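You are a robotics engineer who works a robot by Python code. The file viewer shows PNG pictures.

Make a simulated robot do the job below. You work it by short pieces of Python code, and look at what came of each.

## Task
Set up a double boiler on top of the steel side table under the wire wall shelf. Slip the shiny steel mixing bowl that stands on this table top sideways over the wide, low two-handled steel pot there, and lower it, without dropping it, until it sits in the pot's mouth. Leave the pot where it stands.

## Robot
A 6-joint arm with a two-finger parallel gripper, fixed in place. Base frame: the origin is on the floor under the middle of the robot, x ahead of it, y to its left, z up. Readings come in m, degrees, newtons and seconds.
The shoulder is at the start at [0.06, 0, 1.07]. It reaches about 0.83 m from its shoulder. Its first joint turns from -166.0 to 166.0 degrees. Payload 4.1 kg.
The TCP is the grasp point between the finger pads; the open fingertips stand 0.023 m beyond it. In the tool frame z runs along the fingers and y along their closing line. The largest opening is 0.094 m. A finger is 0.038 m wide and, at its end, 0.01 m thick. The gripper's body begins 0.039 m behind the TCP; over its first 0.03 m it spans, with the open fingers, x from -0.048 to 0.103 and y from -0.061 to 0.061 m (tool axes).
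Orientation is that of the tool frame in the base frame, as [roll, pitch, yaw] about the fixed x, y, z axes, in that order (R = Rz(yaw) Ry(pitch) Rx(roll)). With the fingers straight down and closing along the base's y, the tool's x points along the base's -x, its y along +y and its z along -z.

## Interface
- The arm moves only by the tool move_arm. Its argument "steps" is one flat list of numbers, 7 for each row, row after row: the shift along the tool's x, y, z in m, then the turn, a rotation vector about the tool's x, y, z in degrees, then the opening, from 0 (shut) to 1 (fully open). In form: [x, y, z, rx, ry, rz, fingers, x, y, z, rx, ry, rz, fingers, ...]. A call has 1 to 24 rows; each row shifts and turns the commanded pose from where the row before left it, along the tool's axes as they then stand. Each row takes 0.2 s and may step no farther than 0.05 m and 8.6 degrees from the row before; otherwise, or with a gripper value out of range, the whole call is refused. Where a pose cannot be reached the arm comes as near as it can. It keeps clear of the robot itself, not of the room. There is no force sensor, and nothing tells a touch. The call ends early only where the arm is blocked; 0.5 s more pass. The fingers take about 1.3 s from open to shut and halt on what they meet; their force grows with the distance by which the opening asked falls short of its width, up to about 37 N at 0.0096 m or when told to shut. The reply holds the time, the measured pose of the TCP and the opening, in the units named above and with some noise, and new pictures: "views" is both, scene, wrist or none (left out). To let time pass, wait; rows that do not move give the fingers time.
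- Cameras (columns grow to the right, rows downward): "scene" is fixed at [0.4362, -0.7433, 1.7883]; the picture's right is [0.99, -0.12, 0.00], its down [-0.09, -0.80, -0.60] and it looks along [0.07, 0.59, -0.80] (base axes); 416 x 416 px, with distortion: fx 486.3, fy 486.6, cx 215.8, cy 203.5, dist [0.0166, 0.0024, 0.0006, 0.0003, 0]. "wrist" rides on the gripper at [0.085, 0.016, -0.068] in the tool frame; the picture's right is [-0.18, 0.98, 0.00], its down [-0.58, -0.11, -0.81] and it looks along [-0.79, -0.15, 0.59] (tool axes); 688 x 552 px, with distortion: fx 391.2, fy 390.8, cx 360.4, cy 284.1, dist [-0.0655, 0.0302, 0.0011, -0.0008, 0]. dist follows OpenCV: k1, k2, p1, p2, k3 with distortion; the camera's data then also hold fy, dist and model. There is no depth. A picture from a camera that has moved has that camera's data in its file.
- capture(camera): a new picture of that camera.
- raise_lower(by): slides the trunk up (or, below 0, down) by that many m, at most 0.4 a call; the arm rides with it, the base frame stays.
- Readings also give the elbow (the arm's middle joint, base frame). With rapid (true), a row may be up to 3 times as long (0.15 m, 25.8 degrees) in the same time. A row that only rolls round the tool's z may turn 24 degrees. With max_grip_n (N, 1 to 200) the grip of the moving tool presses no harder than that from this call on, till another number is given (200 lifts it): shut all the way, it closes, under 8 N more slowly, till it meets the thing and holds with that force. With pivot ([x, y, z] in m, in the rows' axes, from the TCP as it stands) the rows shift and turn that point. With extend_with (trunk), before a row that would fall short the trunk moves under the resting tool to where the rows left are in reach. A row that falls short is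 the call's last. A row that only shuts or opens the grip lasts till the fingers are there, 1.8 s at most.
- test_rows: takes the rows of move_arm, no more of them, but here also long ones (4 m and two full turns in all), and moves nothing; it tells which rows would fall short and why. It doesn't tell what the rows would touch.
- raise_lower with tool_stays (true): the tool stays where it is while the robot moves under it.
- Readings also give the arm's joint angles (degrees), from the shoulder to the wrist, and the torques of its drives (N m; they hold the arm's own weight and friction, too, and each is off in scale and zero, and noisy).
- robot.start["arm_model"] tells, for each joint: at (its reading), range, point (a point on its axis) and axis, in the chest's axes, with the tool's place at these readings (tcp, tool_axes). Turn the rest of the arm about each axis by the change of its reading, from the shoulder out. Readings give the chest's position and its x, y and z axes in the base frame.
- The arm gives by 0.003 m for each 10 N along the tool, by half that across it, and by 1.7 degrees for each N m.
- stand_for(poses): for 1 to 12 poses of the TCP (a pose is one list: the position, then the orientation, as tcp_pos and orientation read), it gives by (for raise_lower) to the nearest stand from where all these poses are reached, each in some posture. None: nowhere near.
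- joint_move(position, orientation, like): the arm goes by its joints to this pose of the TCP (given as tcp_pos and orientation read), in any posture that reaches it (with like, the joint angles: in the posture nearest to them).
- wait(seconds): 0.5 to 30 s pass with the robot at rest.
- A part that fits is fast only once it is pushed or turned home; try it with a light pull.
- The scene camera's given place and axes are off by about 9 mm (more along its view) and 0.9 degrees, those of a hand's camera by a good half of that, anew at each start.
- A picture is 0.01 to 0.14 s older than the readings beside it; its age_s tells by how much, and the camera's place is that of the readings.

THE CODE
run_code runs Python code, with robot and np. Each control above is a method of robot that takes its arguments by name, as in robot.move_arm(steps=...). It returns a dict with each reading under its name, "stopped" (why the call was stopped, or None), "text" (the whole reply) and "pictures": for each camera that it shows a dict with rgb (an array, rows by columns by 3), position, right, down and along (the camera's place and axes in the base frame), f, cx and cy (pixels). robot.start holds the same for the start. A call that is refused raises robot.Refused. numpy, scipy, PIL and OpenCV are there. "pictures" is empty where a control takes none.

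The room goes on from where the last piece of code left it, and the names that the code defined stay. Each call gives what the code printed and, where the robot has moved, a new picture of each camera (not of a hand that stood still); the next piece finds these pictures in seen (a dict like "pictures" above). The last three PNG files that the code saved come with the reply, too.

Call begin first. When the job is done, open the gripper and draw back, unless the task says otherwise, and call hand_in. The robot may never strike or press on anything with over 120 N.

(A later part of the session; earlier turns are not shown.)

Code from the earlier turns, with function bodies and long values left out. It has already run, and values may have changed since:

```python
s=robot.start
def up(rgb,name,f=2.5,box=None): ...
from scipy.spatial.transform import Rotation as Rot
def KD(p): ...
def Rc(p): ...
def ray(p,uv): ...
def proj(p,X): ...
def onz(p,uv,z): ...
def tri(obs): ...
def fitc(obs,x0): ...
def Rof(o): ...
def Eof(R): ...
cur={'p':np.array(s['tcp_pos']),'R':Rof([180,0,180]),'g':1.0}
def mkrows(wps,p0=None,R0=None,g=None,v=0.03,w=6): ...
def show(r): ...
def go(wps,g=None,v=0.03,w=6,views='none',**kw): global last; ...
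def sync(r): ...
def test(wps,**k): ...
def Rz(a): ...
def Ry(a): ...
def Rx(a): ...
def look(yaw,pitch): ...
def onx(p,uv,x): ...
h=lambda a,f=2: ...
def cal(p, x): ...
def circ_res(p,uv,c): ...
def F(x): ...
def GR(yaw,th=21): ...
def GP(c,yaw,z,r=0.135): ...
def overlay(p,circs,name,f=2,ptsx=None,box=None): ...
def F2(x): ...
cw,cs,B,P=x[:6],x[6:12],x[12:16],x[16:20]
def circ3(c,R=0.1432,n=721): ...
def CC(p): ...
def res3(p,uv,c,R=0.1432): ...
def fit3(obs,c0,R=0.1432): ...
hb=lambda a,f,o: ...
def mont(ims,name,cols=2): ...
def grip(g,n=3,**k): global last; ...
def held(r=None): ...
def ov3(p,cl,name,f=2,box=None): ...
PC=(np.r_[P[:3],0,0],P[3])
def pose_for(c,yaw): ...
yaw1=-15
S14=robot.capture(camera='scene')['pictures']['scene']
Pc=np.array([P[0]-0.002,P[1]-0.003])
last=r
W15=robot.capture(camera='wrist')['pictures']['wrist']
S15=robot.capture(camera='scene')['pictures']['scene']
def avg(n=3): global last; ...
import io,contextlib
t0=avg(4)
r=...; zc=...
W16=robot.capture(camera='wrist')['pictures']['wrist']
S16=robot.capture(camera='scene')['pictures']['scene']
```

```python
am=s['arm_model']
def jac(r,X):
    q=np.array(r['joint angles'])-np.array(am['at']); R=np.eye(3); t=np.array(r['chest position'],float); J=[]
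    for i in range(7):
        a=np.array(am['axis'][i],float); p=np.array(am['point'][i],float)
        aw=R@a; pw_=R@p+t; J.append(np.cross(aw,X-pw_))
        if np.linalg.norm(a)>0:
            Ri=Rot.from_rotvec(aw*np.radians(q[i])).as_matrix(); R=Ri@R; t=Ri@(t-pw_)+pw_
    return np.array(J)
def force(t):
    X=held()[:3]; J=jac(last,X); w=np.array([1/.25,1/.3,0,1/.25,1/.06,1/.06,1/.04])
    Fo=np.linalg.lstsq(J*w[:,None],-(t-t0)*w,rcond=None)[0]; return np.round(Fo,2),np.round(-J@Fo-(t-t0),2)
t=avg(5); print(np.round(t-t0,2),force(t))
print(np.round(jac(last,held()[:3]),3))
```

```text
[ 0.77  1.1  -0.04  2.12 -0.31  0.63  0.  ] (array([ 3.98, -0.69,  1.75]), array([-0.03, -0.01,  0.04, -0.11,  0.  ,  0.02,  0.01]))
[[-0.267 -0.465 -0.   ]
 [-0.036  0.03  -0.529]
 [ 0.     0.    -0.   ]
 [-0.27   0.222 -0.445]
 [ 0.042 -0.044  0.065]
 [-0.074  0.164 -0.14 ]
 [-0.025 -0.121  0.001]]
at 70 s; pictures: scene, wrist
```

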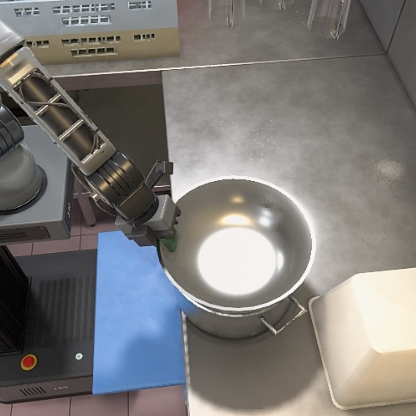

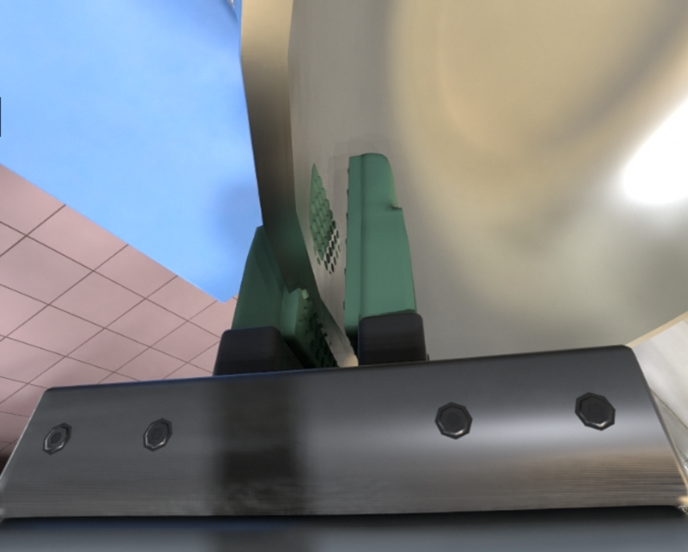

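```python
Fo=force(t)[0]
for it in range(12):
    fh=np.linalg.norm(Fo[:2])
    if fh>1.3: Pc=Pc+Fo[:2]/fh*min(0.002,fh*0.0005)
    elif Fo[2]<2.5: zc-=0.0015
    else: break
    if zc<1.006: break
    with contextlib.redirect_stdout(io.StringIO()) as f: r=go([pose_for([Pc[0],Pc[1],zc],yaw1)],v=0.001)
    if '!!' in f.getvalue(): print(f.getvalue()); break
    t=avg(3); Fo,rs=force(t); print(np.round(Pc,4),round(zc,4),np.round(held(),4),Fo,rs)
    if np.linalg.norm(Fo)>12: break
S17=robot.capture(camera='scene')['pictures']['scene']
ov3(S17,[(held(),.1432),PC],'b.png',f=5,box=(120,130,350,360))
```

```text
[ 0.5291 -0.2688] 1.02 [ 0.5288 -0.2672  1.0213 -0.0015 -0.0056] [ 0.38  0.28 -0.31] [ 0.07  0.07  0.01 -0.19  0.01  0.03 -0.  ]
[ 0.5291 -0.2688] 1.0185 [ 0.528  -0.2681  1.0218 -0.0024 -0.009 ] [1.45 0.4  0.49] [ 0.    0.02  0.13 -0.16 -0.03  0.01  0.  ]
[ 0.5298 -0.2686] 1.0185 [ 5.2830e-01 -2.6820e-01  1.0218e+00 -7.0000e-04 -9.4000e-03] [-1.32  0.9   0.12] [-0.01  0.    0.   -0.12  0.01  0.03  0.01]
[ 0.5291 -0.2682] 1.0185 [ 0.5284 -0.2677  1.0207 -0.0024 -0.0089] [ 1.34 -0.5   0.47] [ 0.01  0.02  0.04 -0.13  0.01  0.03  0.01]
[ 0.5298 -0.2684] 1.0185 [ 0.5284 -0.2677  1.0207 -0.0024 -0.0089] [ 1.73 -0.47  0.53] [-0.04 -0.    0.1  -0.17  0.02  0.04  0.02]
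[ 0.5307 -0.2687] 1.0185 [ 0.5284 -0.2678  1.0207 -0.0024 -0.0089] [-1.77  0.43  0.38] [ 0.01  0.03  0.07 -0.19  0.02  0.04  0.01]
[ 0.5298 -0.2685] 1.0185 [ 5.2840e-01 -2.6760e-01  1.0207e+00 -7.0000e-04 -9.4000e-03] [-1.87  0.34  0.38] [ 0.01  0.03  0.06 -0.21  0.    0.04  0.01]
[ 0.5289 -0.2683] 1.0185 [ 5.2850e-01 -2.6740e-01  1.0206e+00 -7.0000e-04 -9.4000e-03] [ 2.13 -0.32  0.47] [-0.1  -0.03  0.02 -0.34 -0.01  0.06  0.03]
[ 0.5299 -0.2684] 1.0185 [ 5.2850e-01 -2.6750e-01  1.0206e+00 -7.0000e-04 -9.4000e-03] [ 1.76 -0.25  0.65] [-0.09 -0.04  0.01 -0.18 -0.    0.04  0.02]
[ 0.5308 -0.2686] 1.0185 [ 5.2850e-01 -2.6750e-01  1.0206e+00 -7.0000e-04 -9.4000e-03] [-2.25  0.55  0.68] [ 0.14  0.1   0.09 -0.15  0.02  0.02 -0.01]
[ 0.5297 -0.2683] 1.0185 [ 5.2850e-01 -2.6750e-01  1.0206e+00 -7.0000e-04 -9.4000e-03] [ 1.15 -0.32  0.33] [-0.12 -0.05  0.09 -0.24 -0.05  0.03  0.03]
[ 0.5297 -0.2683] 1.017 [ 0.5288 -0.2691  1.02   -0.0021 -0.0145] [ 1.21 -0.42  2.79] [-0.13 -0.06 -0.05 -0.27  0.04  0.07  0.04]
at 94 s; pictures: scene, wrist, b.png
```

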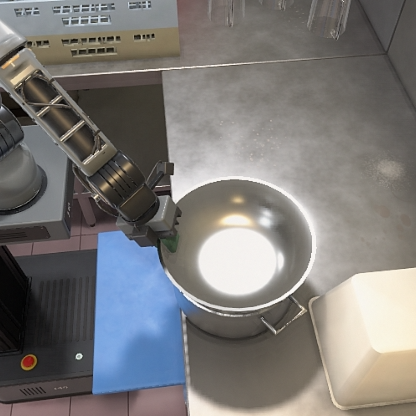

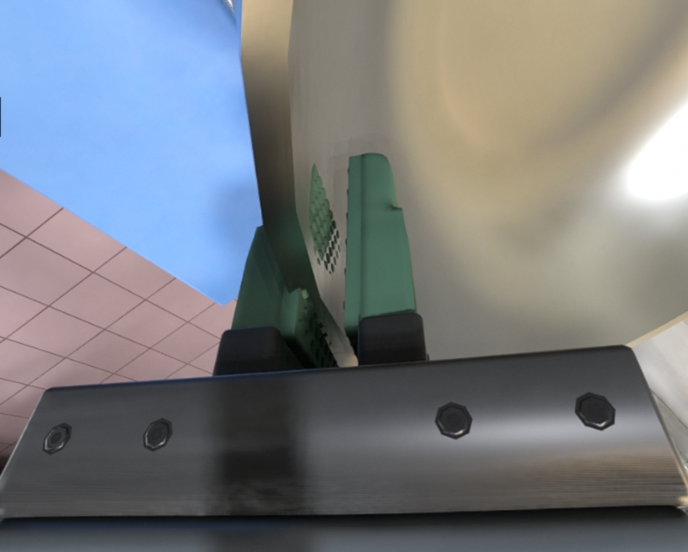

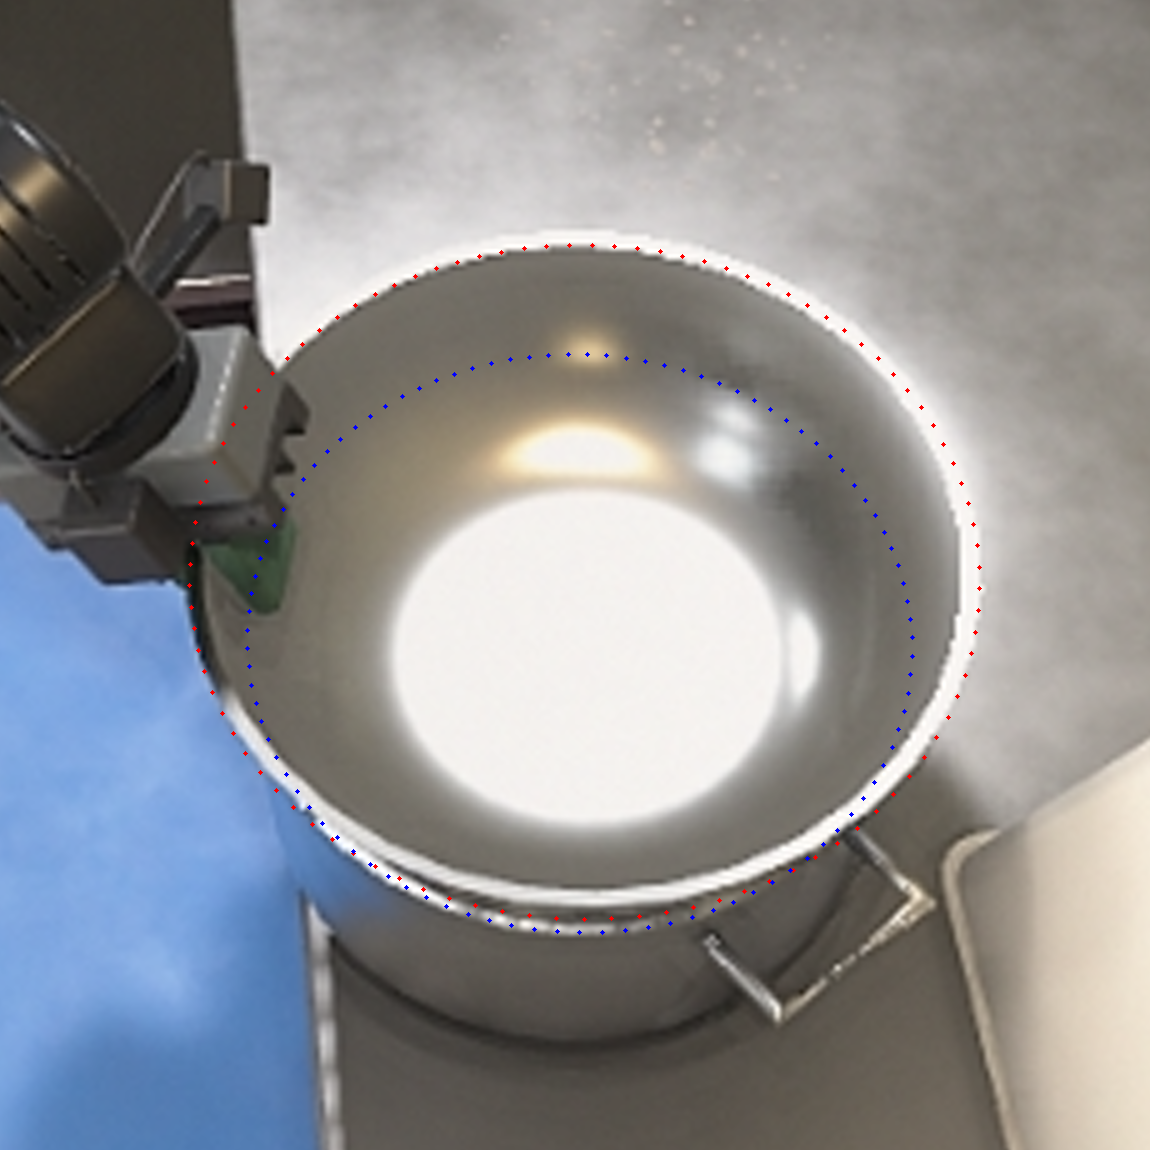

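```python
grip(0.06); grip(0.10); grip(0.16); grip(0.28); r=grip(0.45,views='both')
S18=r['pictures']['scene']
ov3(S18,[(held(),.1432),PC],'b.png',f=5,box=(120,130,350,360))
```

```text
t 94.5 tcp [0.4034, -0.2424, 1.0029] [157.7, -1.0, 74.7] w 0.0079 stop None
  q [39.1, 9.5, 0.0, 123.6, 20.8, 28.3, 49.6] tq [0.34, -10.64, -0.81, -5.78, 0.1, -0.25, -0.05] elb [0.1259, -0.0544, 1.3698] trunk [-0.5, 0.09]
  err mm [-1.2 -0.6  0.4] deg [ 0.02 -0.35 -0.32]
t 96.1 tcp [0.4033, -0.2409, 1.0019] [158.2, -0.9, 75.0] w 0.0095 stop None
  q [39.0, 9.8, 0.0, 123.4, 20.2, 28.6, 49.9] tq [0.33, -10.75, -0.78, -6.28, 0.14, -0.22, -0.01] elb [0.1318, -0.0553, 1.3712] trunk [-0.5, 0.09]
  err mm [-1.3  0.9 -0.6] deg [ 0.05  0.16 -0.01]
t 97.3 tcp [0.4033, -0.2409, 1.0018] [158.2, -0.9, 75.0] w 0.0149 stop None
  q [39.0, 9.8, 0.0, 123.4, 20.2, 28.6, 49.9] tq [0.15, -10.95, -0.7, -6.07, 0.16, -0.23, -0.03] elb [0.1318, -0.0553, 1.3712] trunk [-0.5, 0.09]
  err mm [-1.3  0.9 -0.7] deg [ 0.05  0.16 -0.01]
t 98.5 tcp [0.4033, -0.2409, 1.0018] [158.2, -0.9, 75.0] w 0.0265 stop None
  q [39.0, 9.8, 0.0, 123.4, 20.2, 28.6, 49.9] tq [0.4, -10.69, -0.74, -6.25, 0.12, -0.24, 0.0] elb [0.1318, -0.0553, 1.3712] trunk [-0.5, 0.09]
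  err mm [-1.3  0.9 -0.7] deg [ 0.05  0.16 -0.01]
t 99.7 tcp [0.4033, -0.2408, 1.0017] [158.2, -0.9, 75.0] w 0.0421 stop None
  q [39.0, 9.8, 0.0, 123.4, 20.2, 28.6, 49.8] tq [0.53, -10.85, -0.71, -6.21, 0.14, -0.3, -0.01] elb [0.1318, -0.0553, 1.3712] trunk [-0.5, 0.09]
  err mm [-1.3  1.  -0.8] deg [ 0.05  0.16 -0.01]
at 100 s; pictures: scene, wrist, b.png
```

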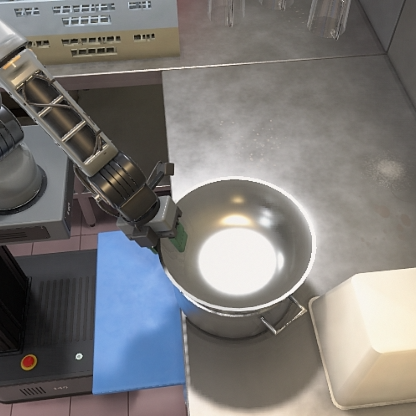

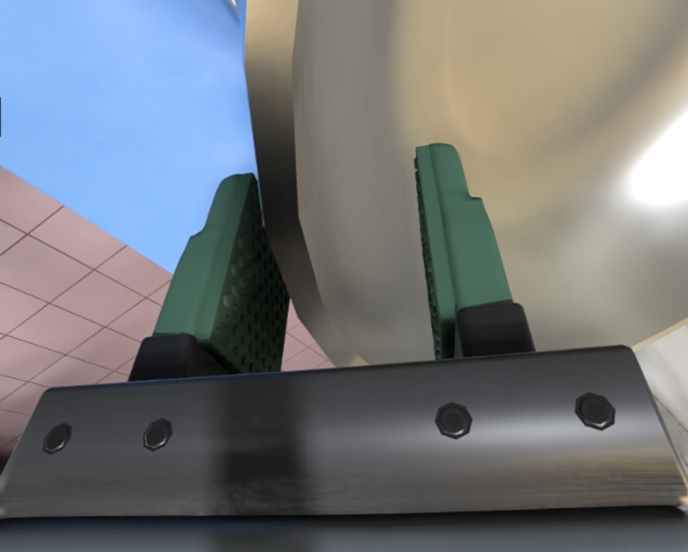

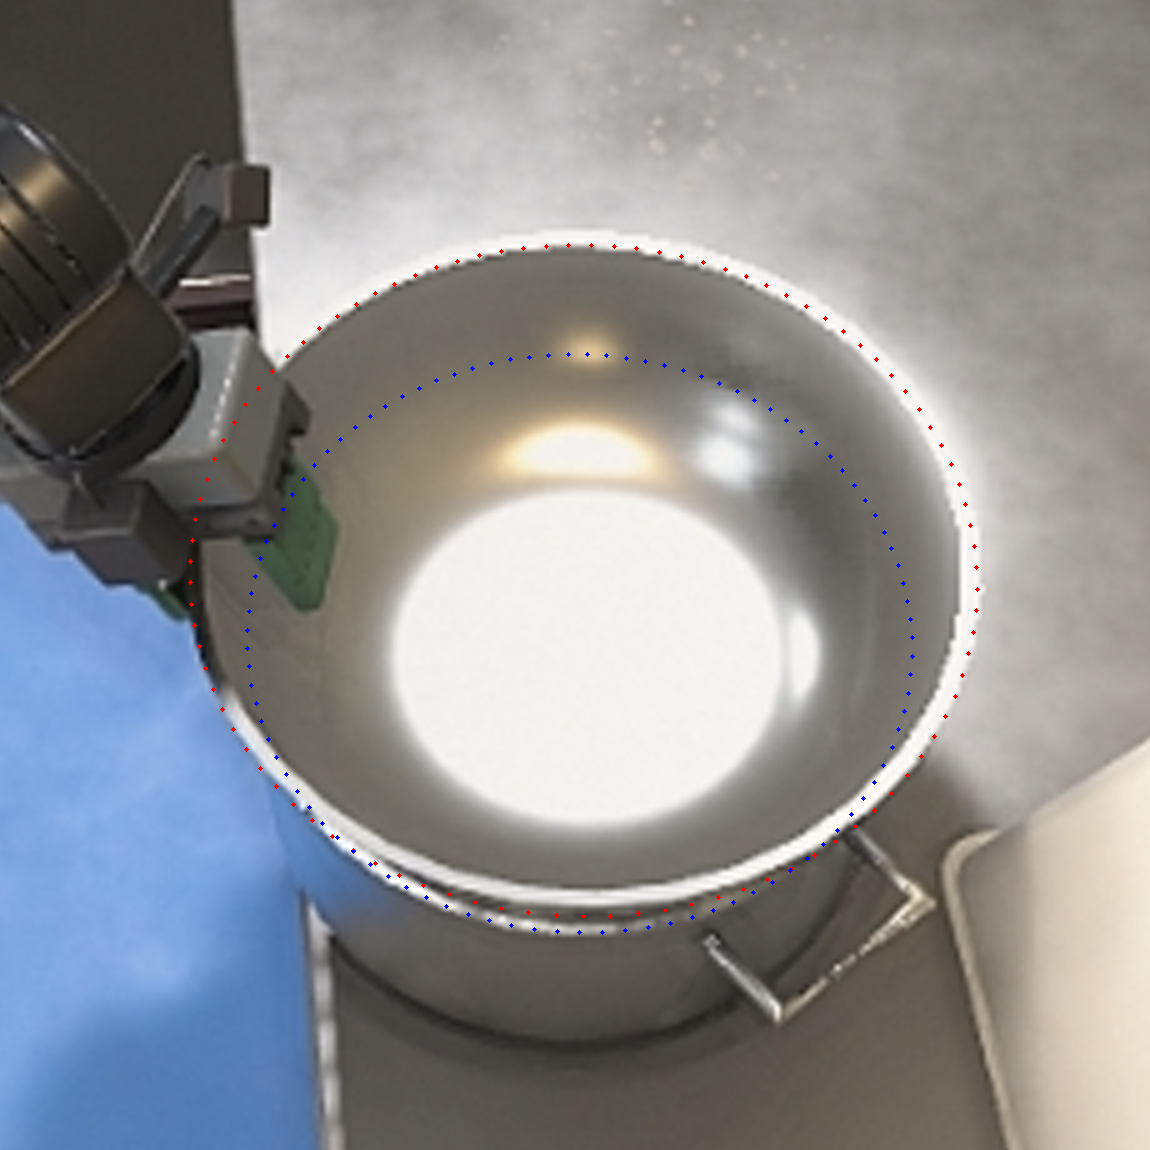

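```python
R_=cur['R'].copy(); p_=cur['p'].copy()
r=go([(p_-0.05*R_[:,2],R_)],v=0.006)
r=go([(p_-0.10*R_[:,2]+np.array([0,0,0.03]),R_)],v=0.015,g=1.0)
wp=[([0.42,0.0,1.15],look(-20,20)),([0.43,0.03,1.08],look(-55,18))]
t=test(wp)
if 'every row is in reach' in t['text']:
    r=go(wp,v=0.025,w=5)
r=robot.wait(seconds=2); last=r
W19=robot.capture(camera='wrist')['pictures']['wrist']; S19=robot.capture(camera='scene')['pictures']['scene']
up(W19['rgb'][::-1,::-1],'a.png',2)
ov3(S19,[PC],'b.png',f=5,box=(120,130,350,360))
```

```text
t 102.0 tcp [0.385, -0.237, 1.0493] [158.2, -0.9, 75.0] w 0.0421 stop None
  q [40.5, 2.2, 0.0, 123.6, 17.2, 36.0, 52.3] tq [0.37, -9.73, -0.75, -6.63, 0.06, -0.17, 0.01] elb [0.0966, -0.0307, 1.38] trunk [-0.5, 0.09]
  err mm [-1.4  0.7  0.4] deg [ 0.05  0.16 -0.01]
t 103.7 tcp [0.3669, -0.2299, 1.1267] [158.1, -0.9, 75.0] w 0.0937 stop None
  q [41.9, -6.7, 0.0, 118.8, 13.8, 49.4, 55.9] tq [-0.16, -7.36, -0.87, -7.45, 0.14, -0.37, -0.03] elb [0.0627, 0.0042, 1.3838] trunk [-0.5, 0.09]
  err mm [-1.2  3.6  1.5] deg [ 0.02  0.07 -0.01]
every row is in reach
t 109.8 tcp [0.4296, 0.0314, 1.0804] [-180.0, 17.9, 125.2] w 0.0937 stop None
  q [-12.7, -0.2, 0.0, 119.5, -20.2, 55.3, 78.4] tq [0.12, -9.06, -0.64, -7.0, -0.23, 0.04, -0.09] elb [0.0939, 0.0079, 1.3817] trunk [-0.5, 0.09]
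  err mm [-0.4  1.4  0.4] deg [0.08 0.06 0.2 ]
at 112 s; pictures: scene, wrist, a.png, b.png
```

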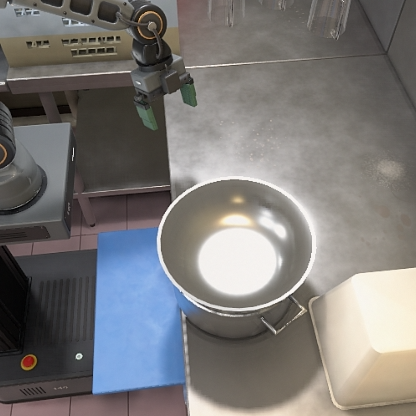

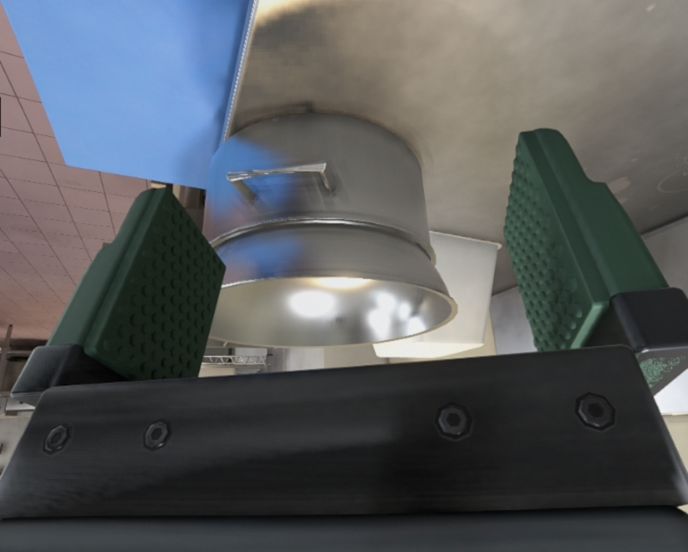

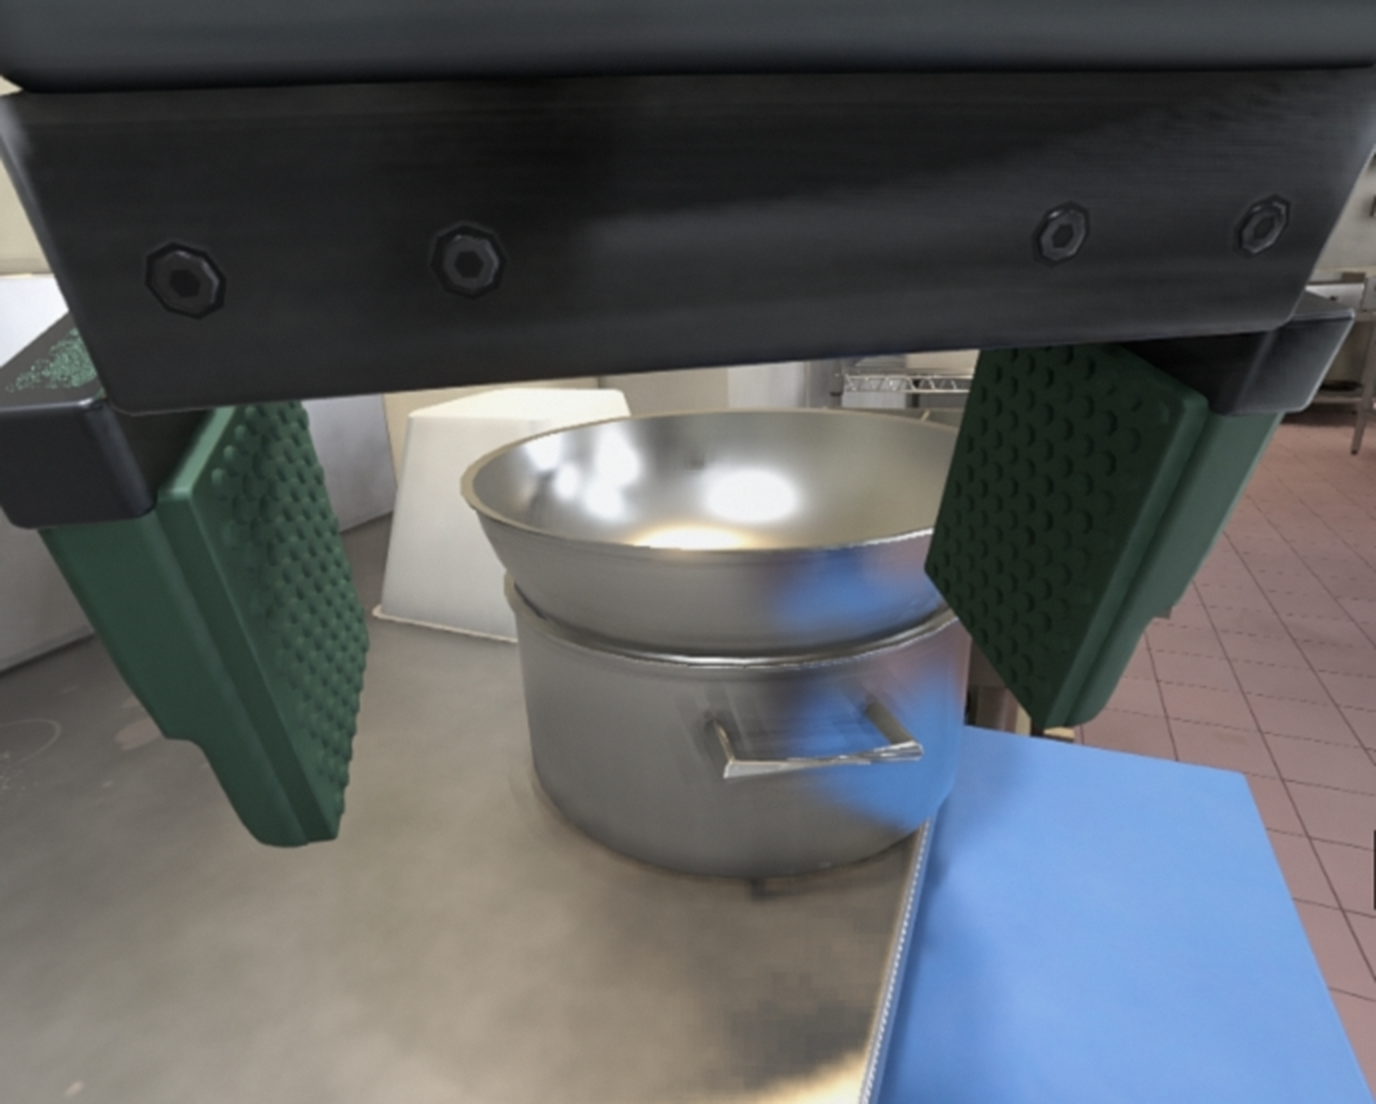

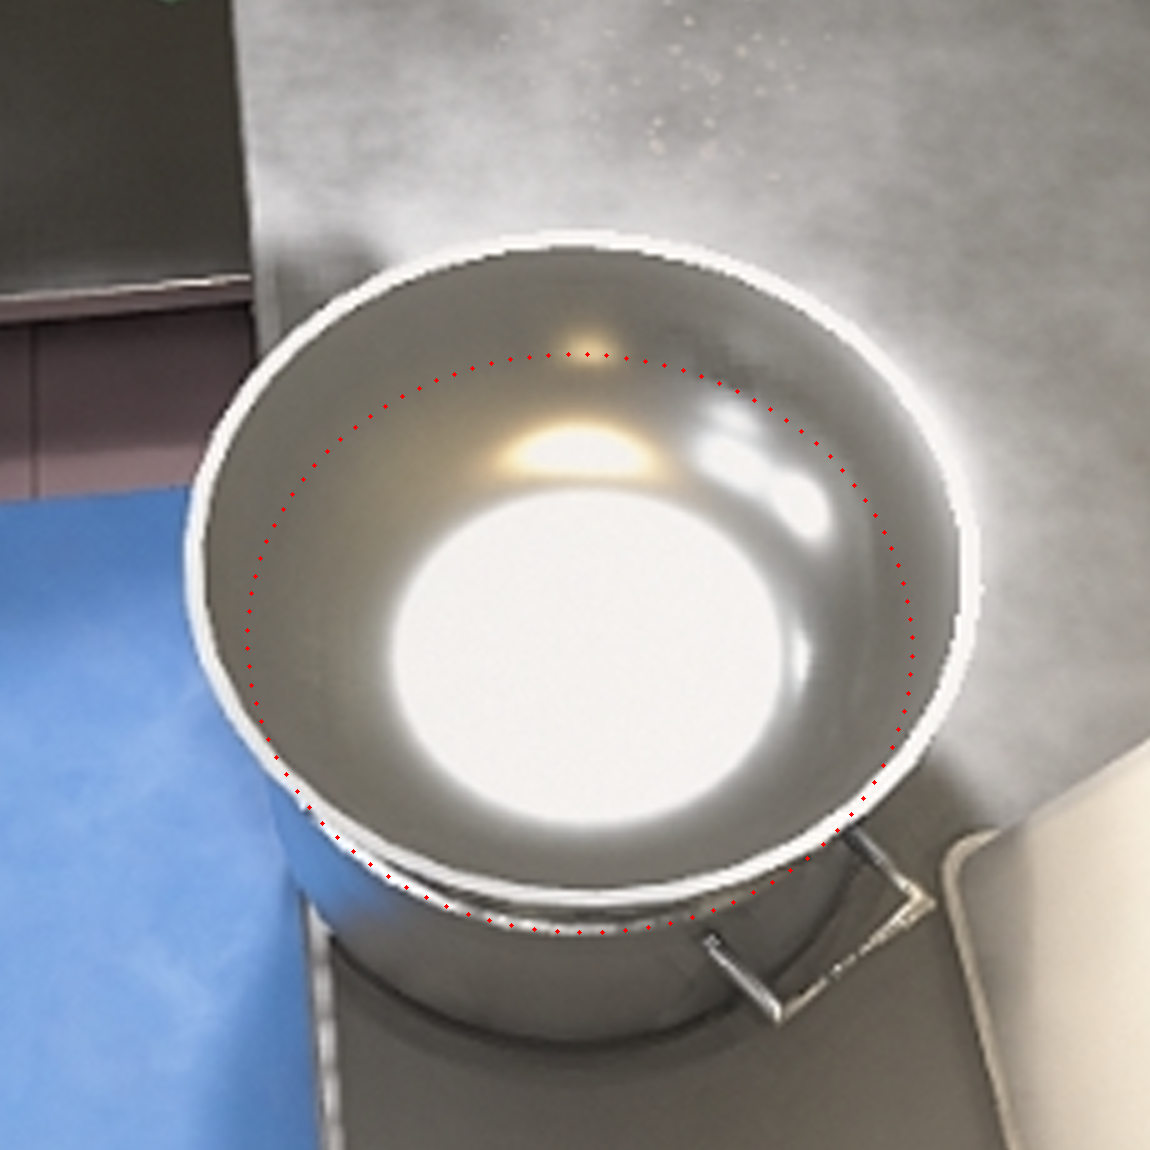

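```python
w19=np.array([687,551])-h([(461,488),(520,441),(620,418),(760,408),(900,418),(520,528),(640,547),(780,550),(900,539)])
s19=hb([(185,555),(280,355),(420,260),(580,230),(760,265),(910,385),(981,585),(915,765),(780,868),(590,906),(400,866),(250,745)],5,(120,130))
c19=fit3([(S19,s19),(W19,w19)],[.529,-.266,1.02,0,0]); print('offset from pot',np.round(c19[:3]-P[:3],4))
```

```text
centre [ 0.5285 -0.2649  1.02  ] tilt rx,ry [ 0.2 -0.9] res [ 0.7 -0.2  0.7  1.   1.4  0.3  1.1  1.4  0.7 -0.4 -0.5 -0.6 -2.9 -1.5
 -0.4  0.4  0.5 -0.2 -0.4  0.2  1.3]
offset from pot [-0.0006  0.0006  0.0566]
at 112 s; pictures: none, as the robot has not moved
```

Request:
hand_in()

```text
Handed in.
```

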